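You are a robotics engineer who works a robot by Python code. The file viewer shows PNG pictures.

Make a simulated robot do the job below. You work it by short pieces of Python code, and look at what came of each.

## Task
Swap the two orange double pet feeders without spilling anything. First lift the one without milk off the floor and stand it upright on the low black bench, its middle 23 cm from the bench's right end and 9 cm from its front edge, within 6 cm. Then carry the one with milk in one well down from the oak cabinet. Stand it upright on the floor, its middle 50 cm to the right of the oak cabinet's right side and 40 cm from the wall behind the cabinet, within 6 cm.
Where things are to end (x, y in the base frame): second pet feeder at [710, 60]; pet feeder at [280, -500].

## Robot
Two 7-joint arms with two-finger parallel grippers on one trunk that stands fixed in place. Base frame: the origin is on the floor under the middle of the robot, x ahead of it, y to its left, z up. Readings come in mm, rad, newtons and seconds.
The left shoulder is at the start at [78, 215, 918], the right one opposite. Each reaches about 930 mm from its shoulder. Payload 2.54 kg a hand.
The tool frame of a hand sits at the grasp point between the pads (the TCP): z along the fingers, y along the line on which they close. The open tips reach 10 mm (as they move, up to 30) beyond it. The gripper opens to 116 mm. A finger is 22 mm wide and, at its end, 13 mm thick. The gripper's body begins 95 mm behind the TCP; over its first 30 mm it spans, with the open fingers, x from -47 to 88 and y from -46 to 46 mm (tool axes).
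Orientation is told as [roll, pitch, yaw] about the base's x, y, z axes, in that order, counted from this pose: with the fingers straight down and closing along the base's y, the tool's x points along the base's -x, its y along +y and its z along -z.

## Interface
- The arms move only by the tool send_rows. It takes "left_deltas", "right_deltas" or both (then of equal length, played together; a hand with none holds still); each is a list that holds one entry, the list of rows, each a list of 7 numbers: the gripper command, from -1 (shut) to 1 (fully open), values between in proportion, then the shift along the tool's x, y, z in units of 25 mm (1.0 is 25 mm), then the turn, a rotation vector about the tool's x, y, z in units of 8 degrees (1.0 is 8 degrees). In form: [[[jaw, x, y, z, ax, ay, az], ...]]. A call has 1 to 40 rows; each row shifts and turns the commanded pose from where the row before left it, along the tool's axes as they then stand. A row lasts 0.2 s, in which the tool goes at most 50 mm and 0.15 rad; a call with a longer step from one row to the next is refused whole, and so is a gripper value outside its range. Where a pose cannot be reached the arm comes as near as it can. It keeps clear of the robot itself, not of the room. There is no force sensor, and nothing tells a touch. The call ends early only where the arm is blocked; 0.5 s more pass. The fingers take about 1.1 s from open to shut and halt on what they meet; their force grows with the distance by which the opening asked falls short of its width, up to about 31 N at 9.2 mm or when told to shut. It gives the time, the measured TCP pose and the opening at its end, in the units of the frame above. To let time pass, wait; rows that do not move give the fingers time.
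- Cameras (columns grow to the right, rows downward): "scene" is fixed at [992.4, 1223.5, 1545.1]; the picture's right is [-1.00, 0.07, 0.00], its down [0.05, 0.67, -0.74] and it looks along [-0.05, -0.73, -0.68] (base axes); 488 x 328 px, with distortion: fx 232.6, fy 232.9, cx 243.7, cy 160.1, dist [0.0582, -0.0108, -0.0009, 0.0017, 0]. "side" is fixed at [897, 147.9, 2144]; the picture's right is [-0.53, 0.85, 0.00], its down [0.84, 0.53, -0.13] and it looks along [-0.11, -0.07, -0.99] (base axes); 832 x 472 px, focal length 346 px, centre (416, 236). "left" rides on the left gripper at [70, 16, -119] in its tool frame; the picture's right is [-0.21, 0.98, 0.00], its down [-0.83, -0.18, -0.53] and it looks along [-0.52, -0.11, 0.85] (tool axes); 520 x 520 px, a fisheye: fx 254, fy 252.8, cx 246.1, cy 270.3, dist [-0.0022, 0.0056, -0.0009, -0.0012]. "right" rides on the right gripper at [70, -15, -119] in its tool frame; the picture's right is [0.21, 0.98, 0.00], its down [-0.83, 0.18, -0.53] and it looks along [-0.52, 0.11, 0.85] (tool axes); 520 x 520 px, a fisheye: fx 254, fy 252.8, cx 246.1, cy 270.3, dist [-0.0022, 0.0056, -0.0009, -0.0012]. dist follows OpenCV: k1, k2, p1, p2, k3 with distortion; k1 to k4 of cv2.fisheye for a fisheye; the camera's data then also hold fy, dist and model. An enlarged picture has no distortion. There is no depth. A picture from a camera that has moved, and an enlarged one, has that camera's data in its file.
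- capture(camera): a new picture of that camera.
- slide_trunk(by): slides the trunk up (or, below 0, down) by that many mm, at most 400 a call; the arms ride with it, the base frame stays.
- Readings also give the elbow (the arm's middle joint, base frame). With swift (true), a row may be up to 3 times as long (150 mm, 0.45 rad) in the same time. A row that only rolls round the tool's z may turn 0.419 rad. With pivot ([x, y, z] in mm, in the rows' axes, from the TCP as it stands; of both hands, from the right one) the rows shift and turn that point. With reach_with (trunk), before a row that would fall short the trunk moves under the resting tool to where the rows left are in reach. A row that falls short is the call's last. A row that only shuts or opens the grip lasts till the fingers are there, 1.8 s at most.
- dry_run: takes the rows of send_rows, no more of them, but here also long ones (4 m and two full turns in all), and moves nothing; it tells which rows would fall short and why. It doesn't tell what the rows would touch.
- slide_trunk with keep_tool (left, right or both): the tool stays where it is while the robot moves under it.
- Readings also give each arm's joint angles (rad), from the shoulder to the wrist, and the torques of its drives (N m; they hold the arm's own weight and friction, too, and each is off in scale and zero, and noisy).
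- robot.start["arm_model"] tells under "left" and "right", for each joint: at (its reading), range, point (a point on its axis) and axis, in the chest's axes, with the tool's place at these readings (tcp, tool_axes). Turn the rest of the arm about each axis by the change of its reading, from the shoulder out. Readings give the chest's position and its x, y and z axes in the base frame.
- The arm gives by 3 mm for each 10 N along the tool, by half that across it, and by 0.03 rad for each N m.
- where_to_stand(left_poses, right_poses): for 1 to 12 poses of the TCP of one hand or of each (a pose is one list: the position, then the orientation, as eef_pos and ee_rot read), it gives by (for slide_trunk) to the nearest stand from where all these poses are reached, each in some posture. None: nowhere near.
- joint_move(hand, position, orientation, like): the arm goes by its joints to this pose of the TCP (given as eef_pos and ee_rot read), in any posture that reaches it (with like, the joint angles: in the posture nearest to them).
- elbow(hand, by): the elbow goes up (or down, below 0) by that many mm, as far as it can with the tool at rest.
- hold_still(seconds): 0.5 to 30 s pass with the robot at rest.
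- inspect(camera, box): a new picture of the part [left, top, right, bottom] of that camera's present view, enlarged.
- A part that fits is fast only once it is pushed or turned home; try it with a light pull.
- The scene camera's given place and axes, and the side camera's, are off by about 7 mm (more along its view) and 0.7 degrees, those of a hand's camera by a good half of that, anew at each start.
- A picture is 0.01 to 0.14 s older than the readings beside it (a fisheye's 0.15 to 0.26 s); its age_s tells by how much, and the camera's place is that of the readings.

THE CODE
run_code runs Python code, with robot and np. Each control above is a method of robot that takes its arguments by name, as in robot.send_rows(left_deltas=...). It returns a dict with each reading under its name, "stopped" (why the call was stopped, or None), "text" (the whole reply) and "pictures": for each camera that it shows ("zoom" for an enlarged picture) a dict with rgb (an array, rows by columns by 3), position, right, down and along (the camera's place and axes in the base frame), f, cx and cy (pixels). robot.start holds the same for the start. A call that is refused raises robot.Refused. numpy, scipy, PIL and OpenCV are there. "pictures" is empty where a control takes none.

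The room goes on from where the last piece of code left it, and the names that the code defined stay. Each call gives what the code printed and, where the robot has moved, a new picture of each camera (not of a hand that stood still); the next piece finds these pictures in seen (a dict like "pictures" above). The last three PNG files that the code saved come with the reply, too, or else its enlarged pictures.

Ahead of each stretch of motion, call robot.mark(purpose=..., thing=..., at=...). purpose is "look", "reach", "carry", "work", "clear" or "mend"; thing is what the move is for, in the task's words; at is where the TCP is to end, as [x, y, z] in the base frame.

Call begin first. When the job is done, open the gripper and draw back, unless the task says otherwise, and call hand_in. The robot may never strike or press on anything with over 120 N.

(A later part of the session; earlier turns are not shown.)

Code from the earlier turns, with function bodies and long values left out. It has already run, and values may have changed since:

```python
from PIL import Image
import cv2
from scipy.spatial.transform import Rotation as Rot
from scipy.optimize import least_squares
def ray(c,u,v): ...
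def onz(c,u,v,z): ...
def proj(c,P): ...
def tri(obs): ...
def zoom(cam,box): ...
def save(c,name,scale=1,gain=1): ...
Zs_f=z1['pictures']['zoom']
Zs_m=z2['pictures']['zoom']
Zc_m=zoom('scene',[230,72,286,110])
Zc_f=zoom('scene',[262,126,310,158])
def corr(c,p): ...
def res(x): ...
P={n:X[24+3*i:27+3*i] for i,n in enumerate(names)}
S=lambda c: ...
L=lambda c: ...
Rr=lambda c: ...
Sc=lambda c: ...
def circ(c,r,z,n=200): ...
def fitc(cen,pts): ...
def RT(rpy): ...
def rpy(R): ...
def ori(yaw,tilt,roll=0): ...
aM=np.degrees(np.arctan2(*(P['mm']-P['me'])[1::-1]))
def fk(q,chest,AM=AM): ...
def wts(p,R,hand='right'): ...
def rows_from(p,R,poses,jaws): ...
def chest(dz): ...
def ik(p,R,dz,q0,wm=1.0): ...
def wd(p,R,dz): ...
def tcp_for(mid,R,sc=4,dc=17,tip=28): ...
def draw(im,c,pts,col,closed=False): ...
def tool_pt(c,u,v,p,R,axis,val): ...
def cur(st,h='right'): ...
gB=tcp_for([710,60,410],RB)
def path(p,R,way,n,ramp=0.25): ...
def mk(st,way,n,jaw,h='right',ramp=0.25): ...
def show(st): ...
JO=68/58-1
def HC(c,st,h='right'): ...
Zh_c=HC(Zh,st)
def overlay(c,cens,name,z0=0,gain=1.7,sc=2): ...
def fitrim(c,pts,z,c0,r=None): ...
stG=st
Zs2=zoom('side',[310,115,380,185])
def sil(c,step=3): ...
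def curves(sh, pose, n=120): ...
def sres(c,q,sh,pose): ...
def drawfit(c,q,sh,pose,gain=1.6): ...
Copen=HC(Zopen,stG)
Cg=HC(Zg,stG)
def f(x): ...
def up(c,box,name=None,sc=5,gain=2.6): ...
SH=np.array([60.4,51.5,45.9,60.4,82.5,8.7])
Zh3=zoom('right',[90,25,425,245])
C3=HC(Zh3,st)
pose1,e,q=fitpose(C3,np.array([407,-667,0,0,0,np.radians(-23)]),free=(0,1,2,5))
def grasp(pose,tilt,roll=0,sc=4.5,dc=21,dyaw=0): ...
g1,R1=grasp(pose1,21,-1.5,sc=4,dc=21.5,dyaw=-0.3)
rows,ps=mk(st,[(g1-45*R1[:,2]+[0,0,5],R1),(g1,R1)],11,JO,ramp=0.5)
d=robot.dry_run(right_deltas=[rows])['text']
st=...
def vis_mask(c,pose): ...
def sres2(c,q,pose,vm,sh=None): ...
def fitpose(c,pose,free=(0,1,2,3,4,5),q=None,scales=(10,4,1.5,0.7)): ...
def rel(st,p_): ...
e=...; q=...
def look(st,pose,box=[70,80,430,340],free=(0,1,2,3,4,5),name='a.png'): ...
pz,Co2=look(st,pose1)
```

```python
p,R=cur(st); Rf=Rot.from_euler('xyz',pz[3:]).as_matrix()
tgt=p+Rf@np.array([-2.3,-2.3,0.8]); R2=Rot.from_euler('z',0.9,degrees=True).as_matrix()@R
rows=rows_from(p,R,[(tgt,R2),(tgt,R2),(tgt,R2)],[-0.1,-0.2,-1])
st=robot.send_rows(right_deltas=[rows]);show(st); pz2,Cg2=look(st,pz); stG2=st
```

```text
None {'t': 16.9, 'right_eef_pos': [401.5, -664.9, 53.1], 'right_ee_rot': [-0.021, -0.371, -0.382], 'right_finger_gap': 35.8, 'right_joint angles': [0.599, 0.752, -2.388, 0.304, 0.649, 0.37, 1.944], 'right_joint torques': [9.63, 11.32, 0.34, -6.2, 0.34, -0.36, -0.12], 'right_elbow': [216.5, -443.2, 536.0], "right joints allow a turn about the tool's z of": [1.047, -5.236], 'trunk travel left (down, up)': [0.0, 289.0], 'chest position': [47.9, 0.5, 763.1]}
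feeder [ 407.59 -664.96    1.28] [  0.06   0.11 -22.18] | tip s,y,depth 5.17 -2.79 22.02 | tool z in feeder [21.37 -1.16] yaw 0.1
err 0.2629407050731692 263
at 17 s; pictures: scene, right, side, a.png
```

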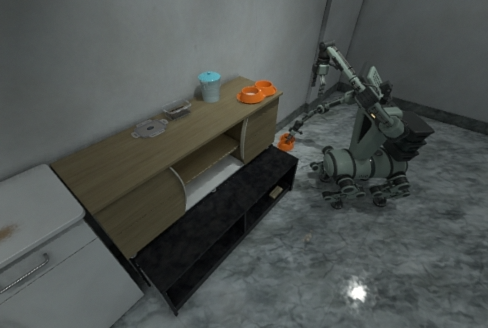

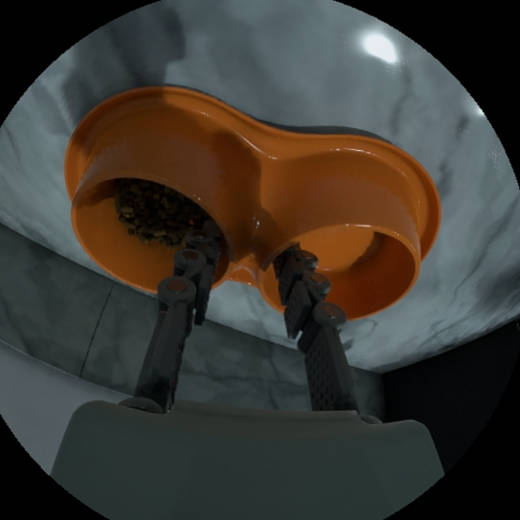

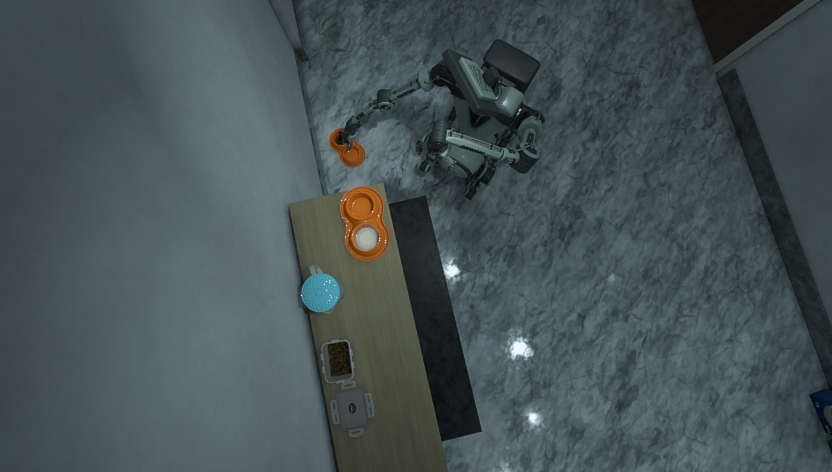

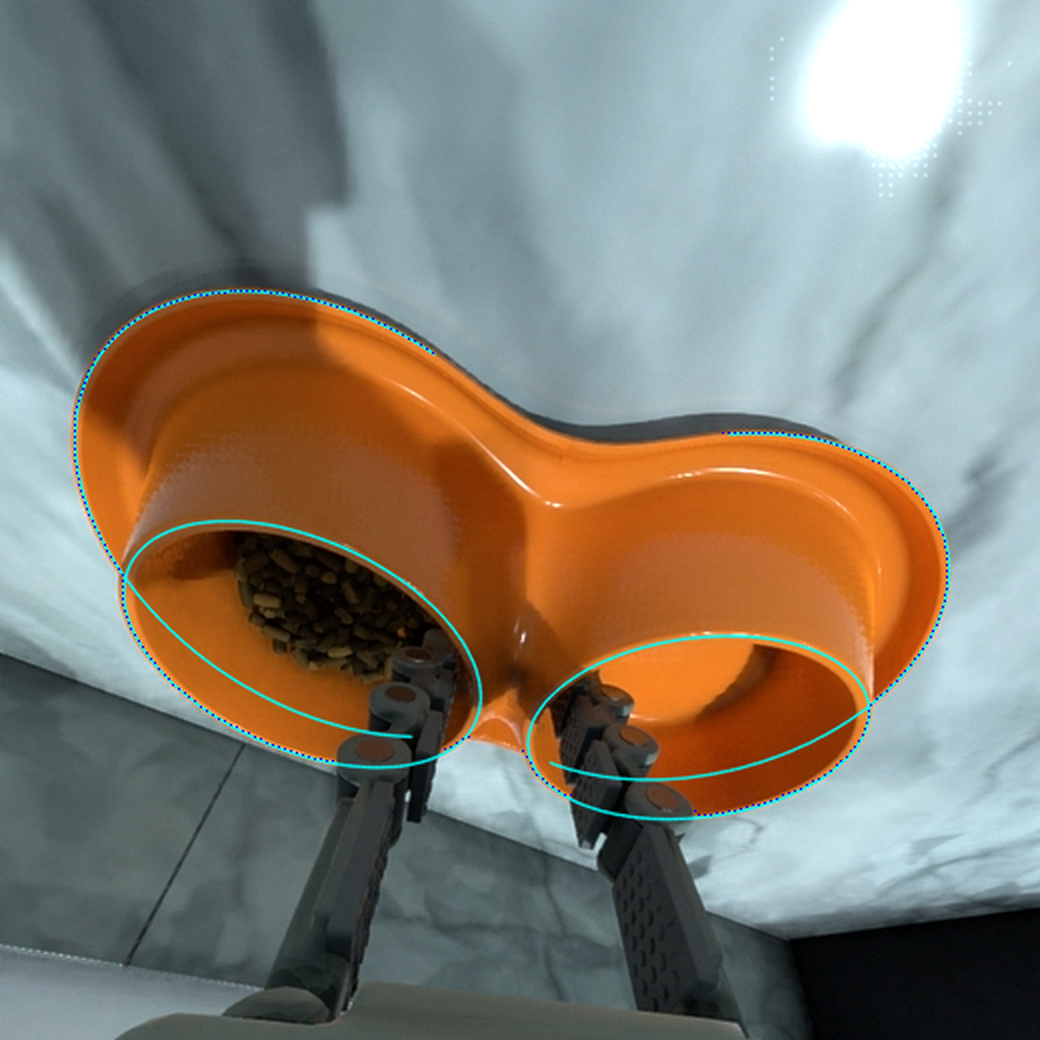

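```python
robot.mark(purpose='carry',thing='pet feeder without milk',at=[float(v) for v in gB])
p,R=cur(st)
rows,ps=mk(st,[(p+[0,0,12],R)],4,-1,ramp=0.5)
st=robot.send_rows(right_deltas=[rows]);show(st); pz3,Cg3=look(st,pz2+[0,0,6,0,0,0])
```

```text
max step 4.6 mm 0.0 rad
None {'t': 18.3, 'right_eef_pos': [401.0, -665.5, 63.4], 'right_ee_rot': [-0.021, -0.372, -0.383], 'right_finger_gap': 35.8, 'right_joint angles': [0.661, 0.85, -2.255, 0.483, 0.511, 0.286, 1.902], 'right_joint torques': [9.95, 11.72, 0.31, -5.82, 0.3, -0.18, -0.02], 'right_elbow': [215.6, -467.0, 562.8], "right joints allow a turn about the tool's z of": [1.222, -5.585], 'trunk travel left (down, up)': [0.0, 289.0], 'chest position': [47.9, 0.4, 762.8]}
feeder [ 407.22 -666.83   14.7 ] [ -0.09   0.03 -22.21] | tip s,y,depth 4.63 -1.73 25.15 | tool z in feeder [21.34 -1.03] yaw 0.2
err 0.24308657573965975 262
at 18 s; pictures: scene, right, side, a.png
```

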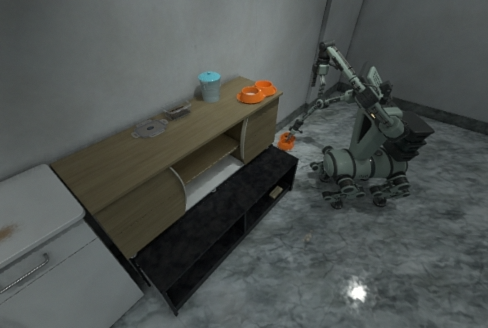

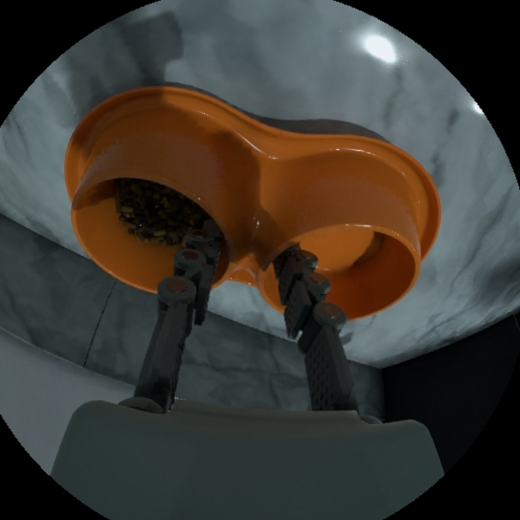

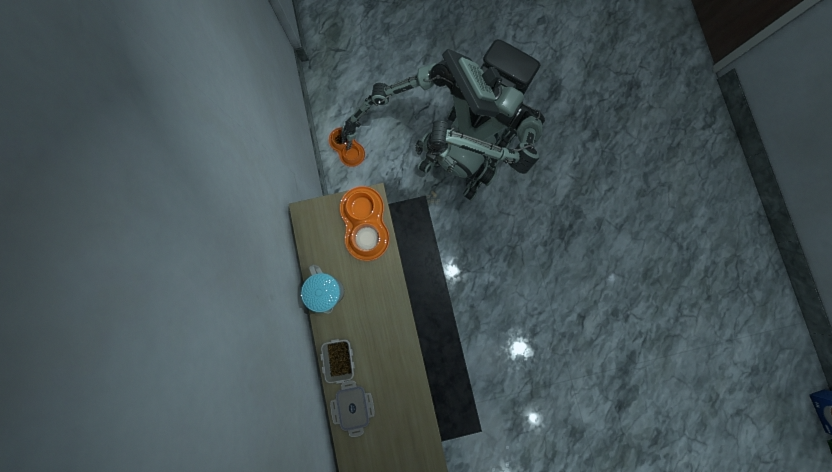

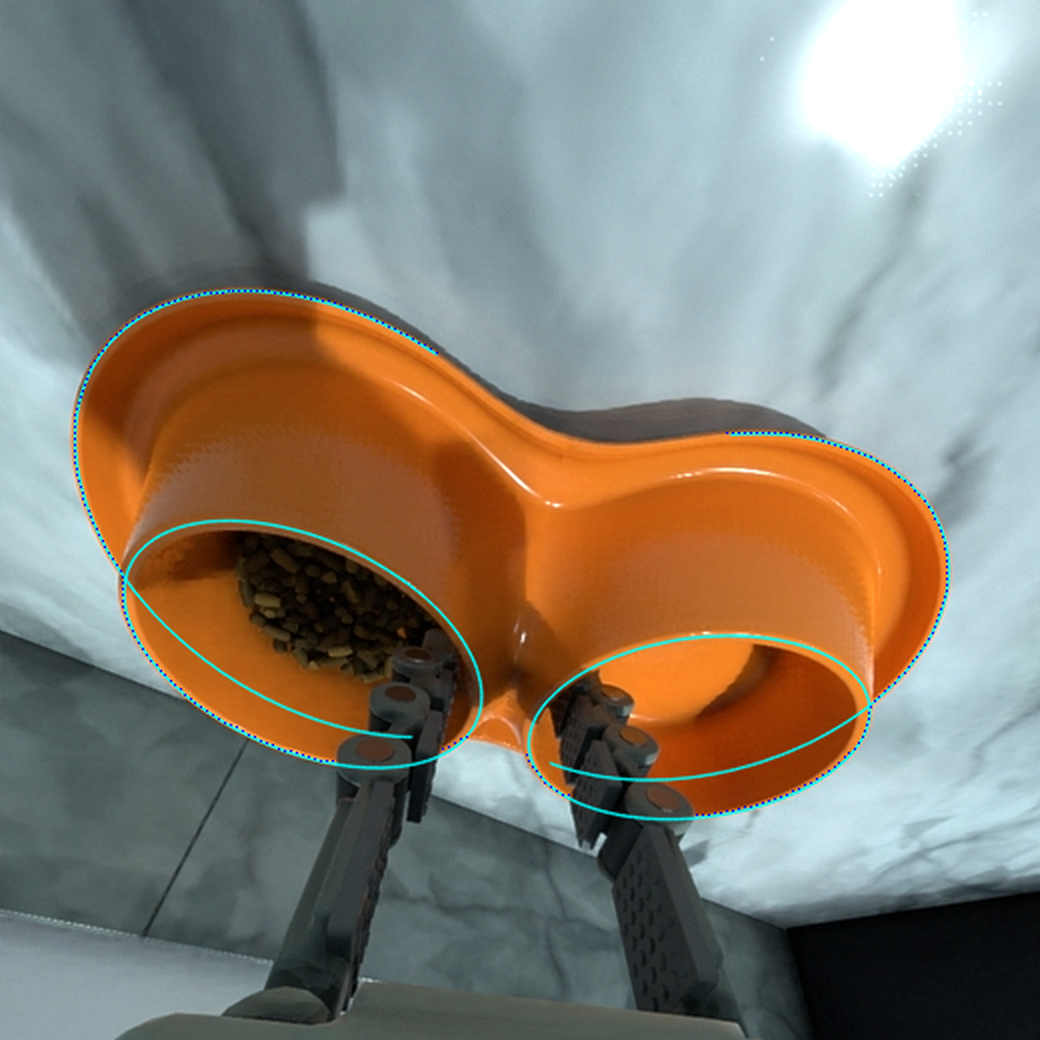

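```python
def tie(c,st,raw=False):
    # camera placed from the TCP reading and its known mount (plus my fitted mount correction)
    p,R=cur(st); d=dict(c)
    A=np.array([[0.2137,0.9769,0.],[-0.8258,0.1809,-0.5341],[-0.5218,0.1139,0.8454]])
    c0=robot.start['pictures']['right']; Rs0=RT(robot.start['right_ee_rot'])
    U,_,Vt=np.linalg.svd(np.array([[0.2146,0.9767,0.],[-0.8257,0.1814,-0.5342],[-0.5217,0.1146,0.8454]]));A=U@Vt
    d['position']=p+R@np.array([70,-15.4,-119.]);d['right'],d['down'],d['along']=[R@a for a in A]
    return HC(d,st)
for nm,c,s_,p0_ in (('open1',Copen,stG,[422,-674,0,0,0,-.4]),('shut1',Cg,stG,[422,-674,0,0,0,-.4]),('open2',Co2,stG2,pz2),('shut2',Cg2,stG2,pz2),('lift',Cg3,stG2,pz2)):
    p_,e,q=fitpose(tie(c,s_),p0_);print(nm,end=' ');rel(s_,p_)
print(np.abs(cv2.GaussianBlur(Cg2['rgb'].astype(float),(0,0),1)-cv2.GaussianBlur(Cg3['rgb'].astype(float),(0,0),1))[230:400,80:430].mean())
def look(st,pose,box=[70,80,430,340],free=(0,1,2,3,4,5),name='a.png'):
    c=tie(zoom('right',box),st); p_,e,q=fitpose(c,pose,free); rel(st,p_);print('err',round(e,2),len(q))
    Image.fromarray(drawfit(c,q,SH,p_)).resize((780,780),Image.LANCZOS).save(name)
    return p_,c
pz3,Cg3=look(st,pz3)
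def inhand(st,pose):
    p,R=cur(st); return R.T@(pose[:3]-p), R.T@Rot.from_euler('xyz',pose[3:]).as_matrix()
def expect(st,ih):
    p,R=cur(st); return np.concatenate([p+R@ih[0],Rot.from_matrix(R@ih[1]).as_euler('xyz')])
IH=inhand(st,pz3);print(IH[0])
```

```text
open1 feeder [ 423.73 -674.48   -0.06] [ -0.18  -0.14 -23.09] | tip s,y,depth 0.68 -1.93 15.29 | tool z in feeder [30.   -0.25] yaw 0.5
shut1 feeder [ 422.71 -673.58    1.82] [  0.01  -0.15 -22.94] | tip s,y,depth 1.96 -2.25 17.17 | tool z in feeder [29.98 -0.49] yaw 0.6
open2 feeder [ 405.2  -668.25    4.32] [ -0.09   0.3  -21.04] | tip s,y,depth 6.1 0.97 25.04 | tool z in feeder [21.53 -1.42] yaw 1.3
shut2 feeder [ 408.1  -665.81    2.85] [  0.04   0.23 -22.07] | tip s,y,depth 4.33 -2.21 23.59 | tool z in feeder [21.49 -1.18] yaw 0.3
lift feeder [ 408.18 -665.66    2.89] [ -0.07   0.08 -22.15] | tip s,y,depth 4.37 -2.42 23.64 | tool z in feeder [21.34 -1.04] yaw 0.2
2.022945822369793
feeder [ 407.7  -666.34   13.23] [ -0.03   0.01 -22.18] | tip s,y,depth 4.38 -2.35 23.67 | tool z in feeder [21.32 -1.09] yaw 0.2
err 0.25 264
[12.15  2.76 49.07]
at 18 s; pictures: a.png
```

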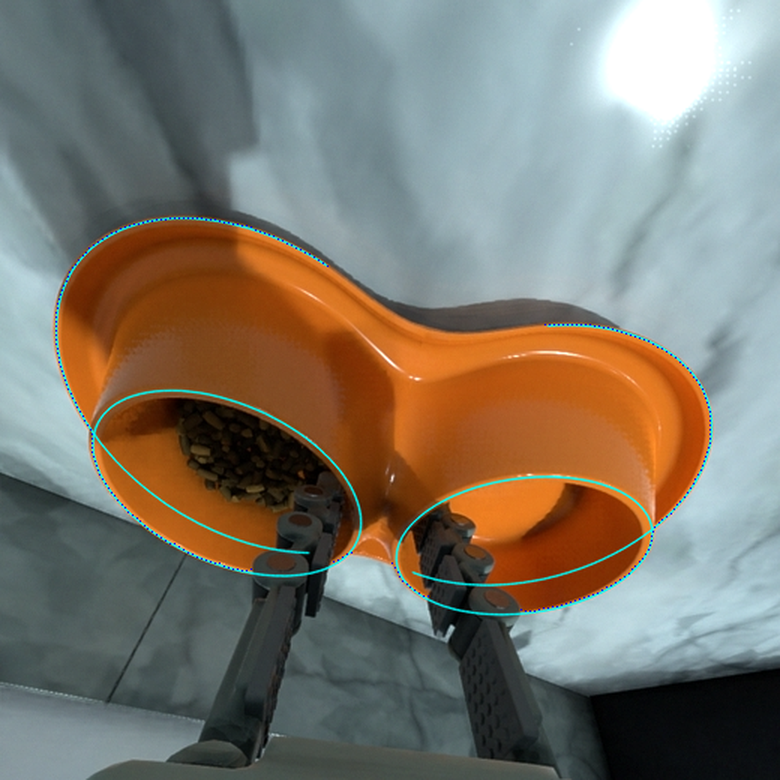

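```python
B0=np.array([486.3,-34.4]); U=np.array([.708,.706]); D=np.array([.706,-.708])
def ud(u,d,z): return np.array([*(B0+u*U+d*D),z])
def toud(P): P=np.atleast_2d(P); return np.stack([(P[:,:2]-B0)@U,(P[:,:2]-B0)@D,P[:,2]],1)
boxes={'bench':([0,0,0],[1200,238,360.5]),'stand':([-14,240,0],[1300,570,360.5]),'cab':([30,210,400],[1300,565,820]),'top':([25,190,818],[1300,565,842]),'wall':([-3000,565,0],[3000,900,3000])}
def bdist(Pw):
    q=toud(Pw); return {k:float(np.linalg.norm(np.maximum(0,np.maximum(np.array(a)-q,q-np.array(b))),axis=1).min()) for k,(a,b) in boxes.items()}
FP=np.vstack([circ([0,k*60.4],r,z,24) for k in(-1,1) for r,z in((78,0),(83,11),(52,48))])
HP=np.array([[x,y,z] for x in(-75,0,100) for y in(-50,0,50) for z in(-95,-130,-170)]+[[x,y,z] for x in(-11,11) for y in(-60,60) for z in(30,-20,-60)]+[[x,y,z] for x in(-50,50) for y in(-55,55) for z in(-235,-280)],float)
def tool_for(fpos,yaw,ih):
    Rf=Rot.from_euler('z',yaw,degrees=True).as_matrix(); R=Rf@ih[1].T; return np.array(fpos,float)-R@ih[0],R
def check(ps,ih,dz):
    o={};w=[]
    for p,R in ps:
        sets={'hand':HP@R.T+p}
        if ih is not None: sets['feeder']=(FP@ih[1].T+ih[0])@R.T+p
        for n_,pts in sets.items():
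            for k,v in bdist(pts).items(): o[n_,k]=min(o.get((n_,k),1e9),round(v))
        w.append(round(wd(p,R,dz)))
    print(o);print('wrist reach',w)
wayF=[(ud(-492,380,80),-23),(ud(-370,300,290),-29),(ud(-210,195,405),-37),(ud(-55,90,425),-44),(ud(130,86,415),-45),(ud(226,92,388),-45)]
way=[tool_for(a,b,IH) for a,b in wayF]
rows,ps=mk(st,way,40,-1,ramp=0.22);check(ps,IH,-155)
last=tool_for(ud(226,92,363),-45,IH)
print(robot.dry_run(right_deltas=[rows])['text'])
print(robot.dry_run(right_deltas=[rows_from(*cur(st),ps[1::2]+[last],[-1]*21)])['text'])
V=np.diff(np.array([cur(st)[0]]*2+[p for p,_ in ps]+[ps[-1][0]]),2,axis=0)/0.04/1000;print('max acc',np.linalg.norm(V,axis=1).max())
```

```text
max step 33.5 mm 0.025 rad
{('hand', 'bench'): 45, ('hand', 'stand'): 137, ('hand', 'cab'): 89, ('hand', 'top'): 168, ('hand', 'wall'): 128, ('feeder', 'bench'): 27, ('feeder', 'stand'): 71, ('feeder', 'cab'): 35, ('feeder', 'top'): 349, ('feeder', 'wall'): 67}
wrist reach [679, 675, 666, 653, 636, 616, 593, 568, 541, 515, 490, 466, 444, 424, 405, 387, 371, 358, 348, 342, 340, 342, 346, 354, 365, 379, 396, 416, 443, 473, 506, 538, 569, 596, 620, 640, 655, 666, 671, 673]
every row is in reach
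every row is in reach
max acc 0.1678393706439788
at 18 s; pictures: scene, side
```

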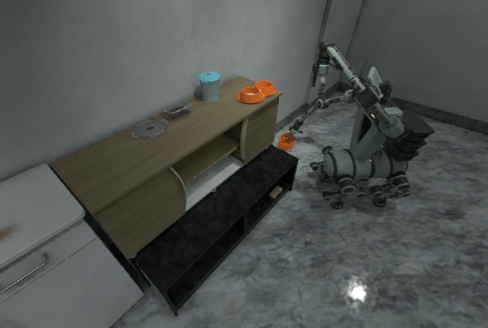

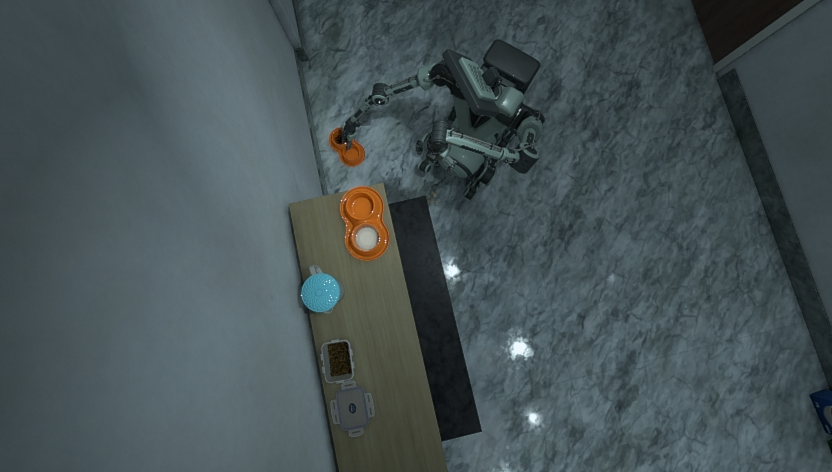

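```python
st=robot.send_rows(right_deltas=[rows]);show(st);print(ps[-1][0],rpy(ps[-1][1]))
pz4,C4=look(st,expect(st,IH)); print(toud(pz4[:3]))
save(zoom('scene',[225,110,325,200]),'b.png',2,1.6); save(zoom('side',[360,180,470,290]),'c.png',1,1.6)
```

```text
None {'t': 26.8, 'right_eef_pos': [706.2, 63.3, 436.2], 'right_ee_rot': [-0.022, -0.375, -0.779], 'right_finger_gap': 35.8, 'right_joint angles': [1.433, -0.264, -1.709, 0.553, 1.211, -1.449, 1.662], 'right_joint torques': [21.58, -0.98, 3.54, 0.22, -0.78, -0.06, 0.01], 'right_elbow': [409.2, -104.5, 716.0], "right joints allow a turn about the tool's z of": [1.396, -4.538], 'trunk travel left (down, up)': [0.0, 289.0], 'chest position': [47.7, 0.3, 761.4]}
[705.39  63.38 438.17] [-0.02 -0.37 -0.78]
feeder [711.89  60.07 387.07] [  0.18  -1.   -44.82] | tip s,y,depth 5.05 -2.28 24.75 | tool z in feeder [20.48 -1.36] yaw 0.3
err 0.35 267
[[226.42  92.38 387.07]]
at 27 s; pictures: scene, right, side, a.png, b.png, c.png
```

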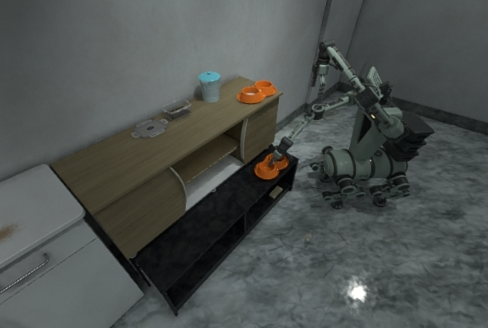

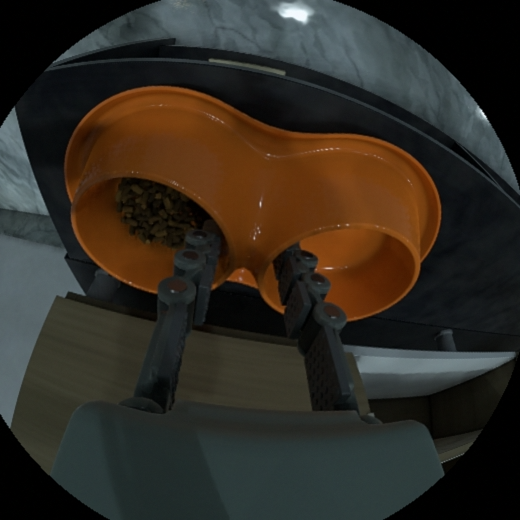

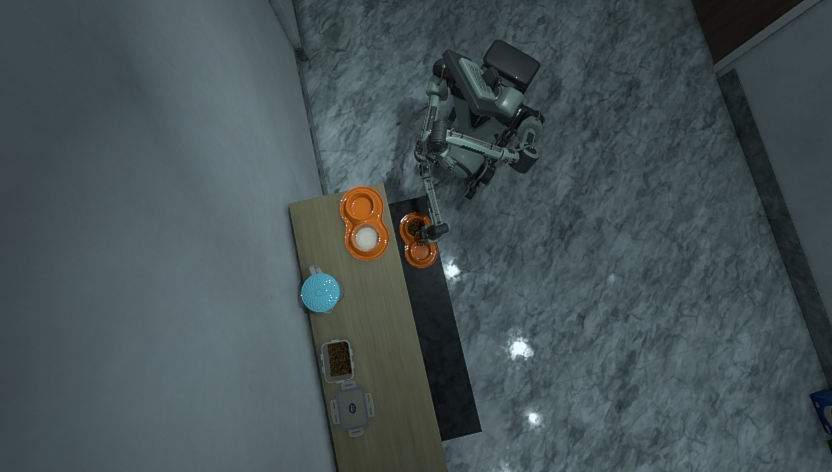

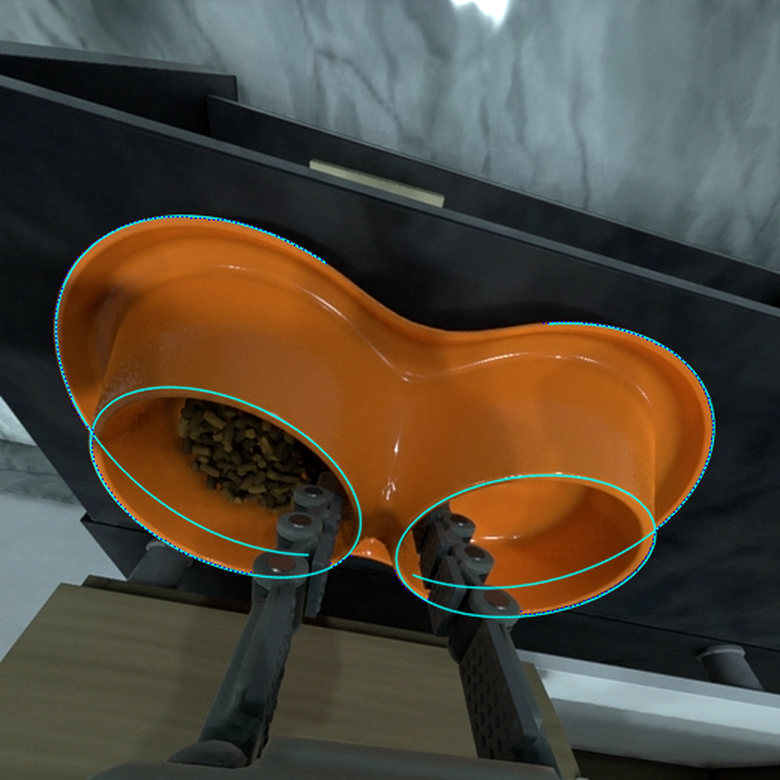

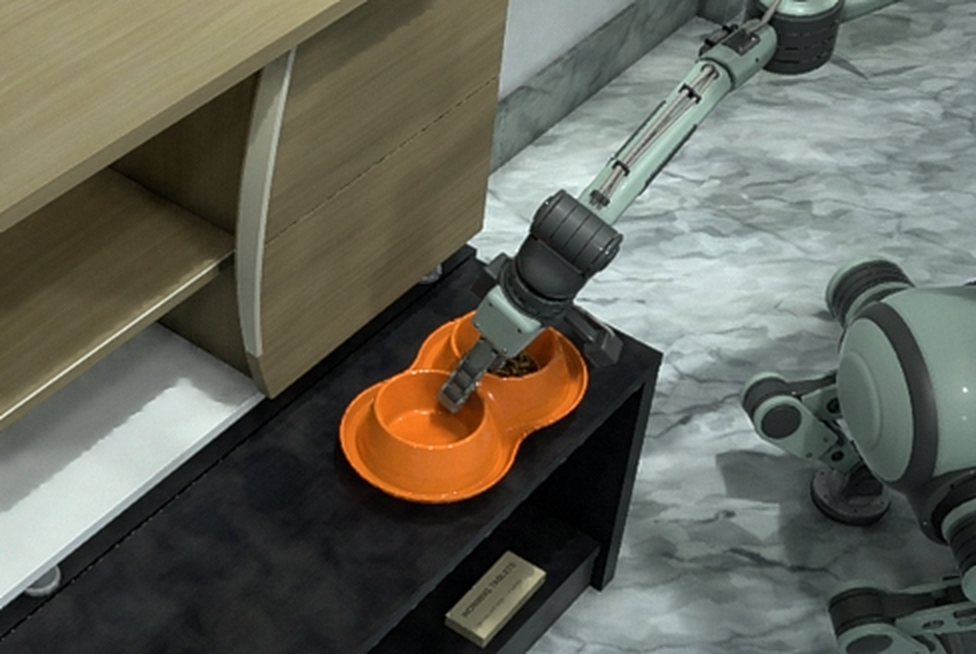

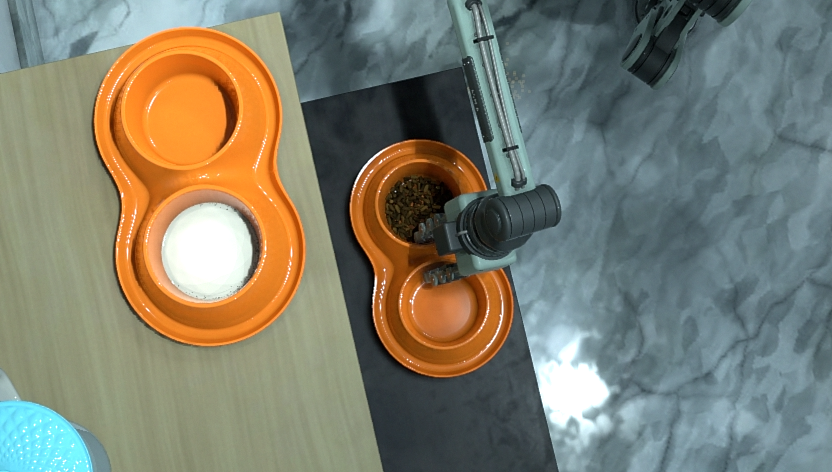

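```python
p,R=cur(st)
rows,ps=mk(st,[(p+[1,1,-24.5],R)],6,-1,ramp=0.5)
st=robot.send_rows(right_deltas=[rows]);show(st)
pz5,C5=look(st,expect(st,IH)); print(toud(pz5[:3]))
Zb=zoom('scene',[250,148,296,184]); save(Zb,'b.png',2,2.2)
pb,e,q=fitpose(Sc(Zb),pz5,free=(0,1,2,5));print(pb[:3],e)
```

```text
max step 6.6 mm 0.0 rad
None {'t': 28.3, 'right_eef_pos': [708.0, 65.1, 412.6], 'right_ee_rot': [-0.02, -0.375, -0.781], 'right_finger_gap': 35.8, 'right_joint angles': [1.388, -0.3, -1.714, 0.475, 1.19, -1.408, 1.639], 'right_joint torques': [21.76, -1.98, 2.92, 0.21, -0.77, -0.11, 0.02], 'right_elbow': [402.4, -90.8, 697.9], "right joints allow a turn about the tool's z of": [1.396, -4.538], 'trunk travel left (down, up)': [0.0, 289.0], 'chest position': [47.8, 0.3, 761.4]}
feeder [713.77  61.91 363.48] [  0.34  -1.25 -44.84] | tip s,y,depth 5.11 -2.27 24.78 | tool z in feeder [20.24 -1.43] yaw 0.3
err 0.34 265
[[229.05  92.4  363.48]]
[714.23  79.15 382.45] 0.19932330373634788
at 28 s; pictures: scene, right, side, a.png, b.png
```

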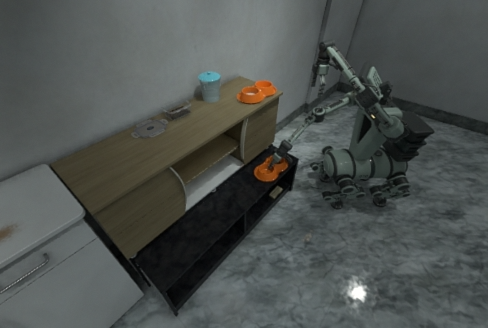

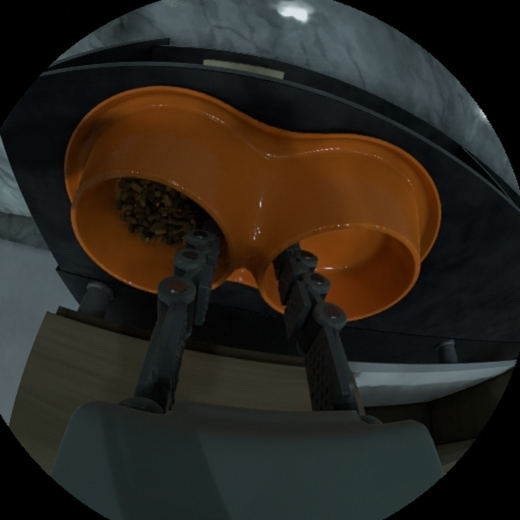

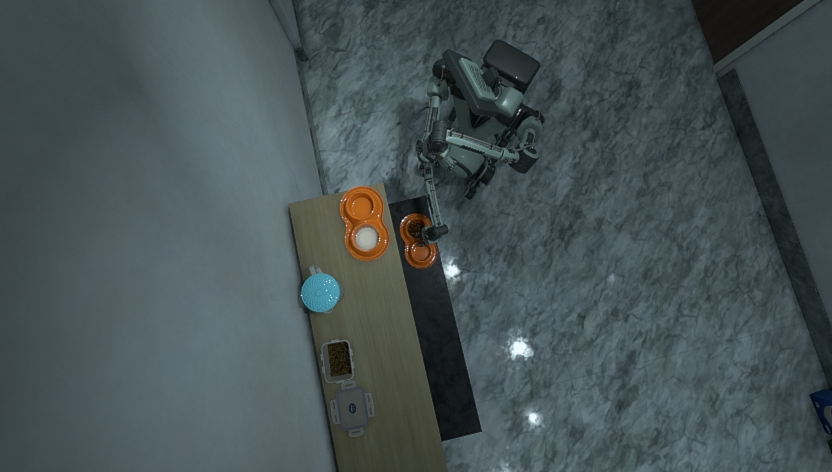

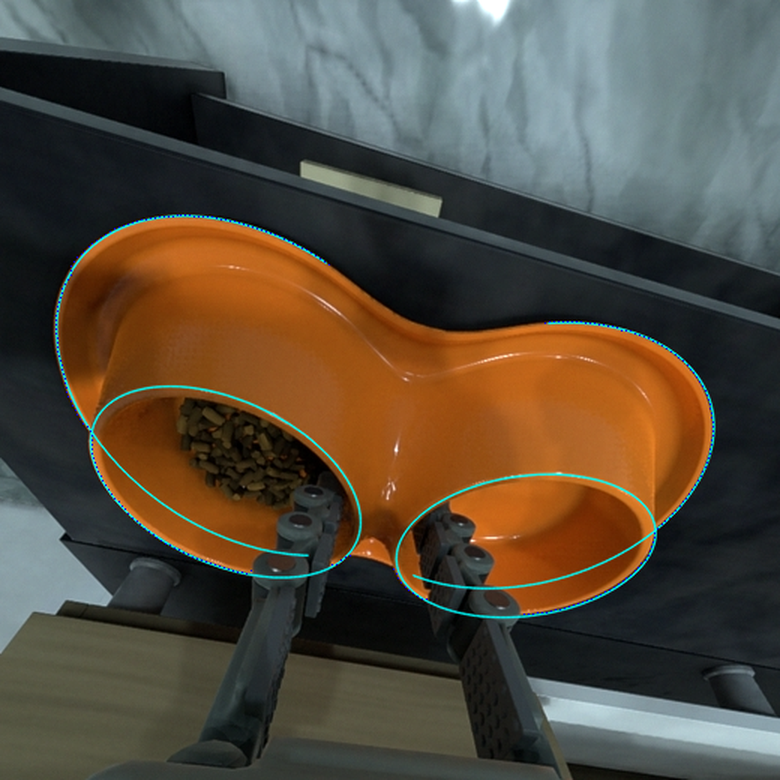

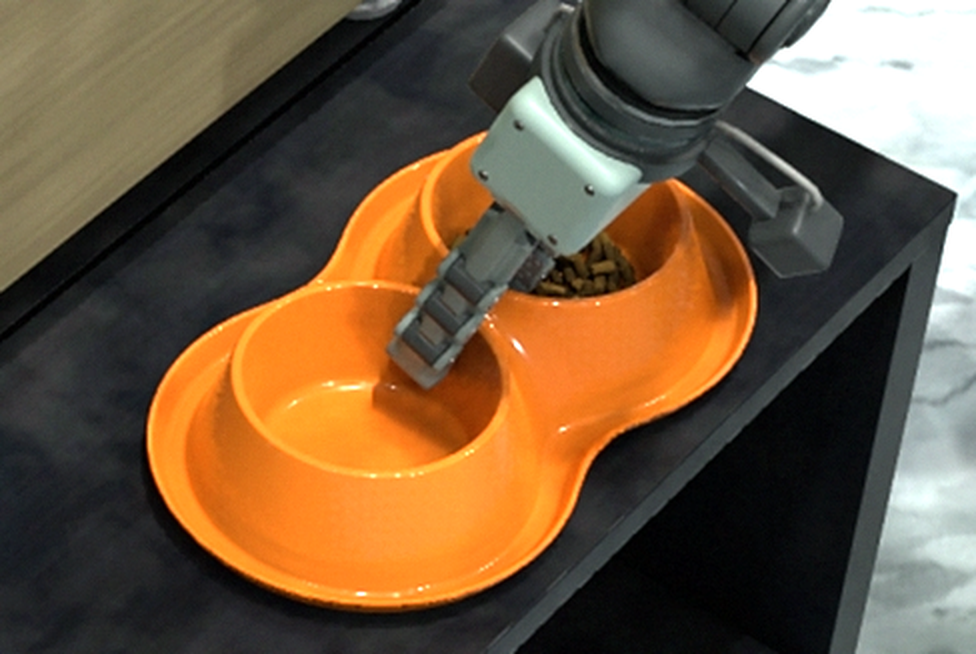

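```python
for c,uv in ((C4,(80,521)),(C5,(61,540))):
    o,d=ray(c,uv[0]/1.5,uv[1]/1.5); t=((P['s2f']-o)[:2]@d[:2])/(d[:2]@d[:2]); print(o+t*d,P['s2f'])
# in-hand offset of the floor under the feeder, from the grasp on the floor
print('TCP above support at grasp',stG2['right_eef_pos'][2],' now above bench',st['right_eef_pos'][2]-360.2)
Zs5=zoom('side',[385,195,455,280]); Zs5c=S(Zs5)
qs=sil(Zs5c); qc=sil(Sc(Zb))
def g(x):
    po=np.array([x[0],x[1],x[2],0,0,x[3]]); return np.concatenate([sres2(Zs5c,qs,po,vm1),sres2(Sc(Zb),qc,po,vm2)])
vm1=vis_mask(Zs5c,pz5);vm2=vis_mask(Sc(Zb),pz5); x=pz5[[0,1,2,5]]
for fs in(6,2,.7): x=least_squares(g,x,loss='cauchy',f_scale=fs,x_scale=[1,1,1,.01]).x
print('bench feeder by fixed cams',x)
def two(cA,cB,po0):
    qa,qb=sil(cA),sil(cB);va,vb=vis_mask(cA,po0),vis_mask(cB,po0);x=po0[[0,1,2,5]]
    def g(x):
        po=np.array([x[0],x[1],x[2],0,0,x[3]]); return np.concatenate([sres2(cA,qa,po,va),sres2(cB,qb,po,vb)])
    for fs in(6,2,.7): x=least_squares(g,x,loss='cauchy',f_scale=fs,x_scale=[1,1,1,.01]).x
    return x
print('floor, fixed cams',two(S(Zs_f),Sc(Zc_f),np.array([420,-672,2,0,0,-.4])))
print('cab, fixed cams',two(S(Zs_m),Sc(Zc_m),np.array([810.6,-123.8,845,0,0,np.radians(aM-90)])))
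```

```text
[ 653.77 -214.56  359.4 ] [ 649.41 -214.99  359.94]
[ 653.67 -214.6   356.1 ] [ 649.41 -214.99  359.94]
TCP above support at grasp 53.1  now above bench 52.400000000000034
bench feeder by fixed cams [683.66 -76.27 208.73  -0.71]
floor, fixed cams [ 420.85 -671.41    3.52   -0.4 ]
cab, fixed cams [ 811.76 -123.93  846.3    -0.84]
at 28 s; pictures: 109_zoom.png
```

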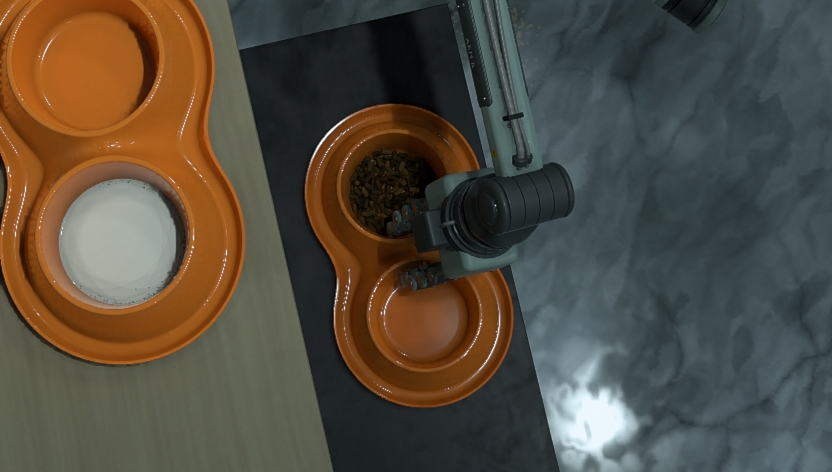

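```python
Zm=dict(Zs5c);Zm['rgb']=Zs5c['rgb'].copy();Zm['rgb'][:,:270]=60
print(two(Zm,Sc(Zb),pz5))
```

```text
[710.07  62.01 362.33  -0.79]
at 28 s; pictures: none, as the robot has not moved
```

```python
p,R=cur(st)
robot.mark(purpose='clear',thing='pet feeder without milk',at=[float(v) for v in p+[0,0,-1.5]])
rows=rows_from(p,R,[(p+[0,0,-1.5],R)]*2,[-1,64/58-1])
st=robot.send_rows(right_deltas=[rows]);show(st)
pz6,C6=look(st,pz5); print(toud(pz6[:3]))
poseM=np.array([811.8,-123.9,846.0,0,0,np.radians(aM-90)])
for tilt in (18,20,21,22,24):
    print(tilt,[(round(wd(*grasp(poseM,tilt,roll,sc=4.4,dc=25),134),1),round(wd(grasp(poseM,tilt,roll,sc=4.4,dc=25)[0]+[0,0,12],grasp(poseM,tilt,roll)[1],134),1)) for roll in (0,1.5,3,5)])
```

```text
None {'t': 29.4, 'right_eef_pos': [707.0, 64.8, 410.2], 'right_ee_rot': [-0.02, -0.375, -0.777], 'right_finger_gap': 63.4, 'right_joint angles': [1.384, -0.302, -1.716, 0.468, 1.189, -1.405, 1.637], 'right_joint torques': [21.23, -1.44, 3.09, 0.21, -0.63, -0.05, -0.03], 'right_elbow': [401.3, -93.0, 697.8], "right joints allow a turn about the tool's z of": [1.396, -4.538], 'trunk travel left (down, up)': [0.0, 289.0], 'chest position': [47.7, 0.3, 761.4]}
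feeder [713.15  61.39 362.45] [  0.34  -1.13 -44.61] | tip s,y,depth 4.6 -2.36 26.14 | tool z in feeder [20.36 -1.43] yaw 0.3
err 0.32 263
[[228.24  92.34 362.45]]
18 [(np.float64(699.9), np.float64(701.1)), (np.float64(693.9), np.float64(695.2)), (np.float64(688.0), np.float64(689.3)), (np.float64(680.2), np.float64(681.5))]
20 [(np.float64(695.3), np.float64(696.5)), (np.float64(689.3), np.float64(690.5)), (np.float64(683.3), np.float64(684.5)), (np.float64(675.5), np.float64(676.7))]
21 [(np.float64(693.0), np.float64(694.2)), (np.float64(687.0), np.float64(688.2)), (np.float64(681.0), np.float64(682.2)), (np.float64(673.1), np.float64(674.3))]
22 [(np.float64(690.7), np.float64(691.9)), (np.float64(684.7), np.float64(685.9)), (np.float64(678.7), np.float64(679.9)), (np.float64(670.8), np.float64(672.0))]
24 [(np.float64(686.4), np.float64(687.5)), (np.float64(680.3), np.float64(681.4)), (np.float64(674.3), np.float64(675.4)), (np.float64(666.3), np.float64(667.4))]
at 29 s; pictures: scene, right, side, a.png
```

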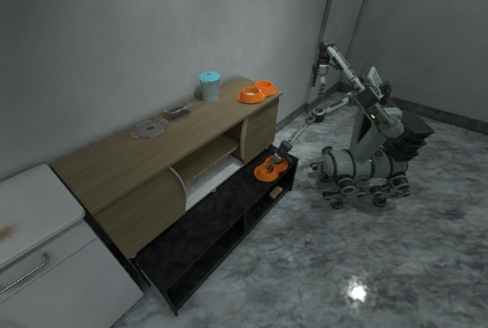

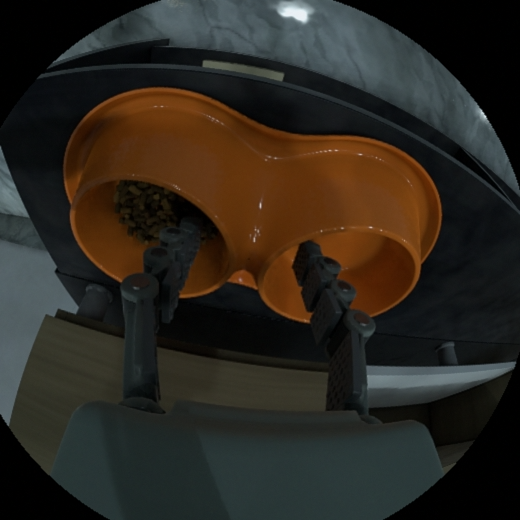

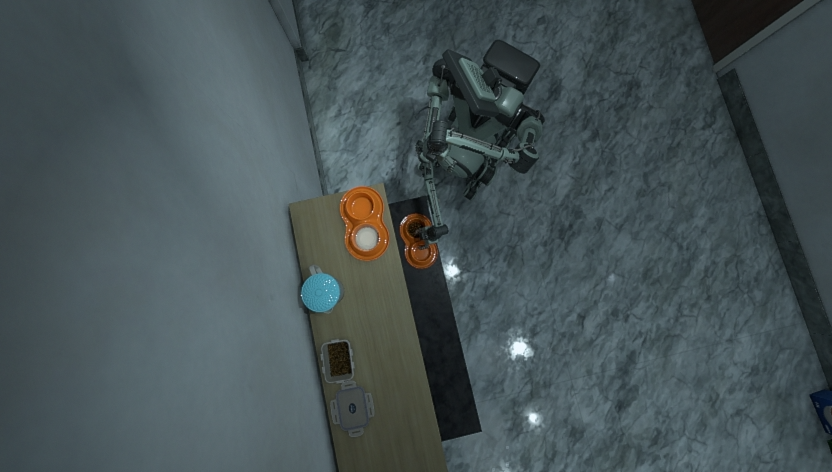

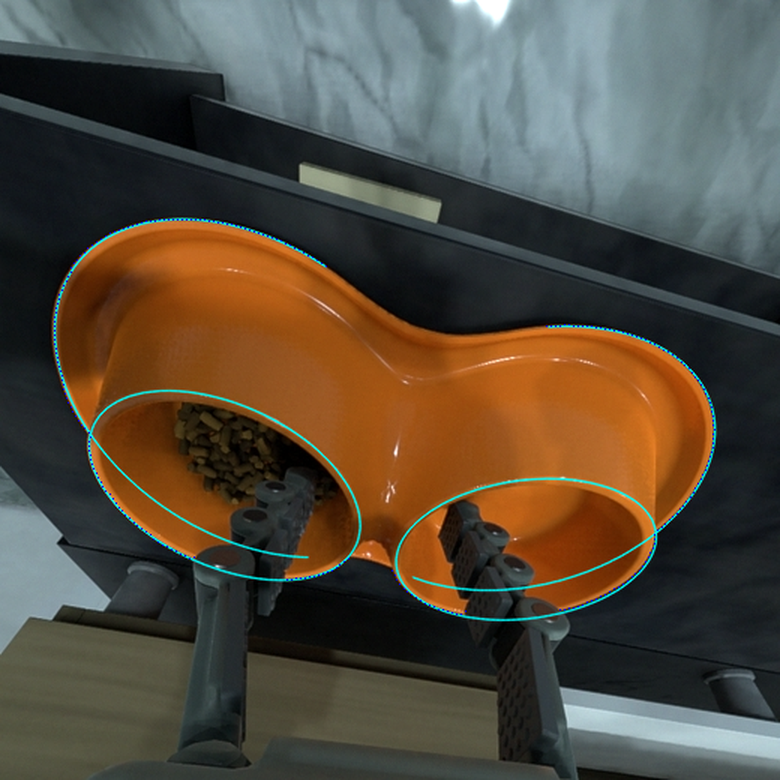

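```python
def grasp(pose,tilt,roll=0,sc=4.4,dc=24,dyaw=0,yb=0):
    yaw=np.degrees(pose[5]); R=ori(yaw+dyaw,tilt,roll); h=np.array([np.cos(pose[5]),np.sin(pose[5]),0]); l=np.array([-h[1],h[0],0])
    return pose[:3]+[0,0,SH[2]-dc]+sc*h+yb*l-30*R[:,2],R
gM,RM=grasp(poseM,21.5,2.0);print(gM,wd(gM,RM,134))
robot.mark(purpose='reach',thing='pet feeder with milk',at=[float(v) for v in gM])
st=robot.slide_trunk(by=288);print(st['text'])
preM=gM-35*RM[:,2]+np.array([-10,0,30.])
n=22
rowsR,psR=mk(st,[(np.array([705,20,880.]),ori(-46,21.5,0)),(np.array([735,-45,962.]),ori(-47,21.5,1.5)),(preM,RM)],n,64/58-1,ramp=0.3)
check(psR,None,134)
pl,Rl=cur(st,'left')
rowsL,psL=mk(st,[(np.array([450,230,pl[2]-30]),Rl)],11,1,h='left',ramp=0.4); rowsL+= [[1,0,0,0,0,0,0]]*(n-11)
print(robot.dry_run(right_deltas=[rowsR],left_deltas=[rowsL])['text'])
print(robot.dry_run(right_deltas=[rowsR+rows_from(preM,RM,[(gM,RM)],[0])],left_deltas=[rowsL+[[1,0,0,0,0,0,0]]])['text'])
print([ (p_+30*R_[:,2]).round().tolist() for p_,R_ in psR])
```

```text
[ 806.57 -119.75  895.8 ] 683.9418157320354
t: 33.5
left_eef_pos: [481.1, -19.9, 1202.5]
left_ee_rot: [0.0, -0.001, -0.001]
left_finger_gap: 116.0
left_joint angles: [2.293, 0.15, -1.494, 1.117, 2.182, -2.011, 1.138]
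left_joint torques: [14.5, 2.78, 4.72, -4.18, -0.25, 0.05, 0.09]
left_elbow: [339.7, 248.7, 1284.7]
right_eef_pos: [707.1, 65.6, 699.8]
right_ee_rot: [-0.024, -0.371, -0.781]
right_finger_gap: 63.9
right_joint angles: [1.384, -0.311, -1.738, 0.452, 1.213, -1.396, 1.632]
right_joint torques: [21.59, -1.51, 3.08, 0.1, -0.6, -0.1, -0.01]
right_elbow: [398.9, -86.9, 988.0]
trunk travel left (down, up): [-288.0, 1.0]
chest position: [48.1, -0.3, 1050.0]
chest axes: [[1.0, 0.0, 0.0001], [0.0, 1.0, 0.0], [-0.0001, 0.0, 1.0]]
max step 26.9 mm 0.006 rad
{('hand', 'bench'): 308, ('hand', 'stand'): 343, ('hand', 'cab'): 79, ('hand', 'top'): 54, ('hand', 'wall'): 262}
wrist reach [680, 679, 676, 672, 667, 662, 657, 652, 648, 644, 641, 639, 641, 644, 647, 650, 654, 661, 667, 672, 675, 676]
max step 34.5 mm 0.0 rad
every row is in reach
every row is in reach
[[714.0, 57.0, 673.0], [714.0, 57.0, 680.0], [714.0, 56.0, 692.0], [713.0, 55.0, 708.0], [713.0, 52.0, 728.0], [713.0, 47.0, 750.0], [713.0, 41.0, 773.0], [713.0, 34.0, 795.0], [713.0, 27.0, 815.0], [713.0, 19.0, 836.0], [713.0, 11.0, 855.0], [715.0, 0.0, 877.0], [721.0, -13.0, 900.0], [729.0, -28.0, 919.0], [738.0, -43.0, 932.0], [747.0, -59.0, 934.0], [758.0, -75.0, 934.0], [771.0, -90.0, 933.0], [782.0, -103.0, 932.0], [790.0, -112.0, 931.0], [794.0, -117.0, 931.0], [795.0, -119.0, 930.0]]
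at 34 s; pictures: scene, right, left, side
```

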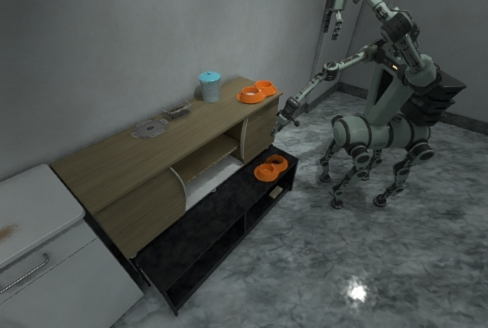

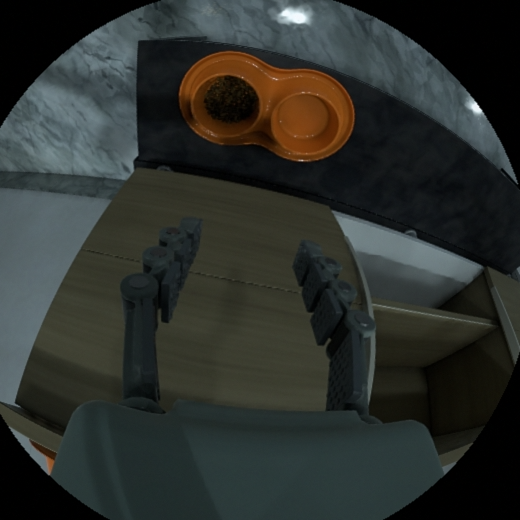

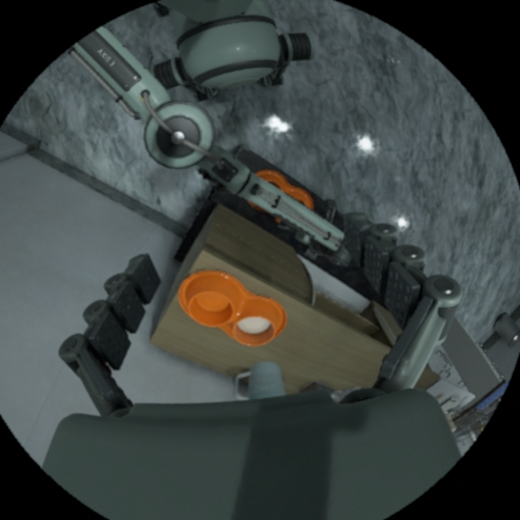

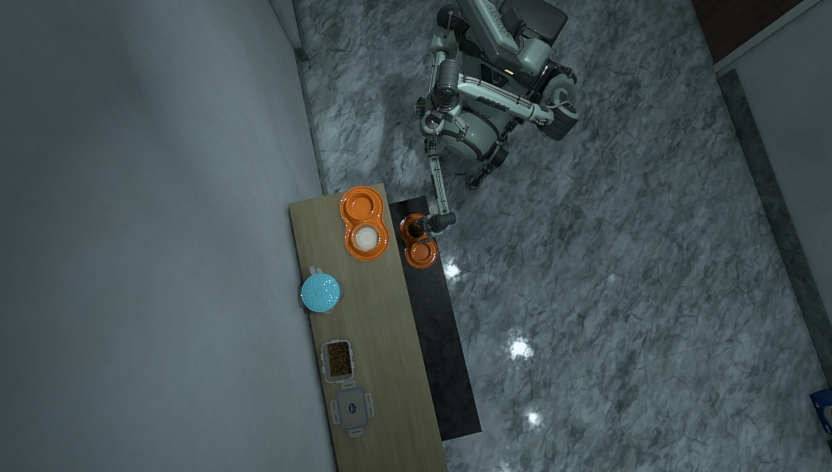

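```python
st=robot.send_rows(right_deltas=[rowsR],left_deltas=[rowsL]);show(st);print(st['left_eef_pos'],st['left_elbow'])
pm1,Cm1=look(st,poseM,box=[80,40,420,290]); pm1b,e,q=fitpose(Cm1,poseM,free=(0,1,2,5));rel(st,pm1b)
```

```text
None {'t': 38.2, 'right_eef_pos': [788.3, -112.2, 956.5], 'right_ee_rot': [0.033, -0.374, -0.828], 'right_finger_gap': 63.7, 'right_joint angles': [1.756, 0.009, -1.553, 0.503, 1.292, -1.611, 1.288], 'right_joint torques': [22.98, 0.76, 3.28, 0.1, -0.66, 0.31, 0.05], 'right_elbow': [421.9, -197.7, 1117.3], "right joints allow a turn about the tool's z of": [1.745, -4.189], 'trunk travel left (down, up)': [-288.0, 1.0], 'chest position': [47.3, 1.3, 1053.0]}
[449.4, 228.0, 1174.5] [227.1, 449.0, 1268.2]
feeder [ 816.51 -126.3   843.64] [  0.58  -0.62 -47.29] | tip s,y,depth -17.61 -9.34 -39.34 | tool z in feeder [20.8   1.29] yaw -0.5
err 0.19 127
feeder [ 816.71 -125.73  843.68] [  0.     0.   -47.58] | tip s,y,depth -18.2 -10.82 -39.01 | tool z in feeder [21.41  1.94] yaw -0.8
at 38 s; pictures: scene, right, left, side, a.png
```

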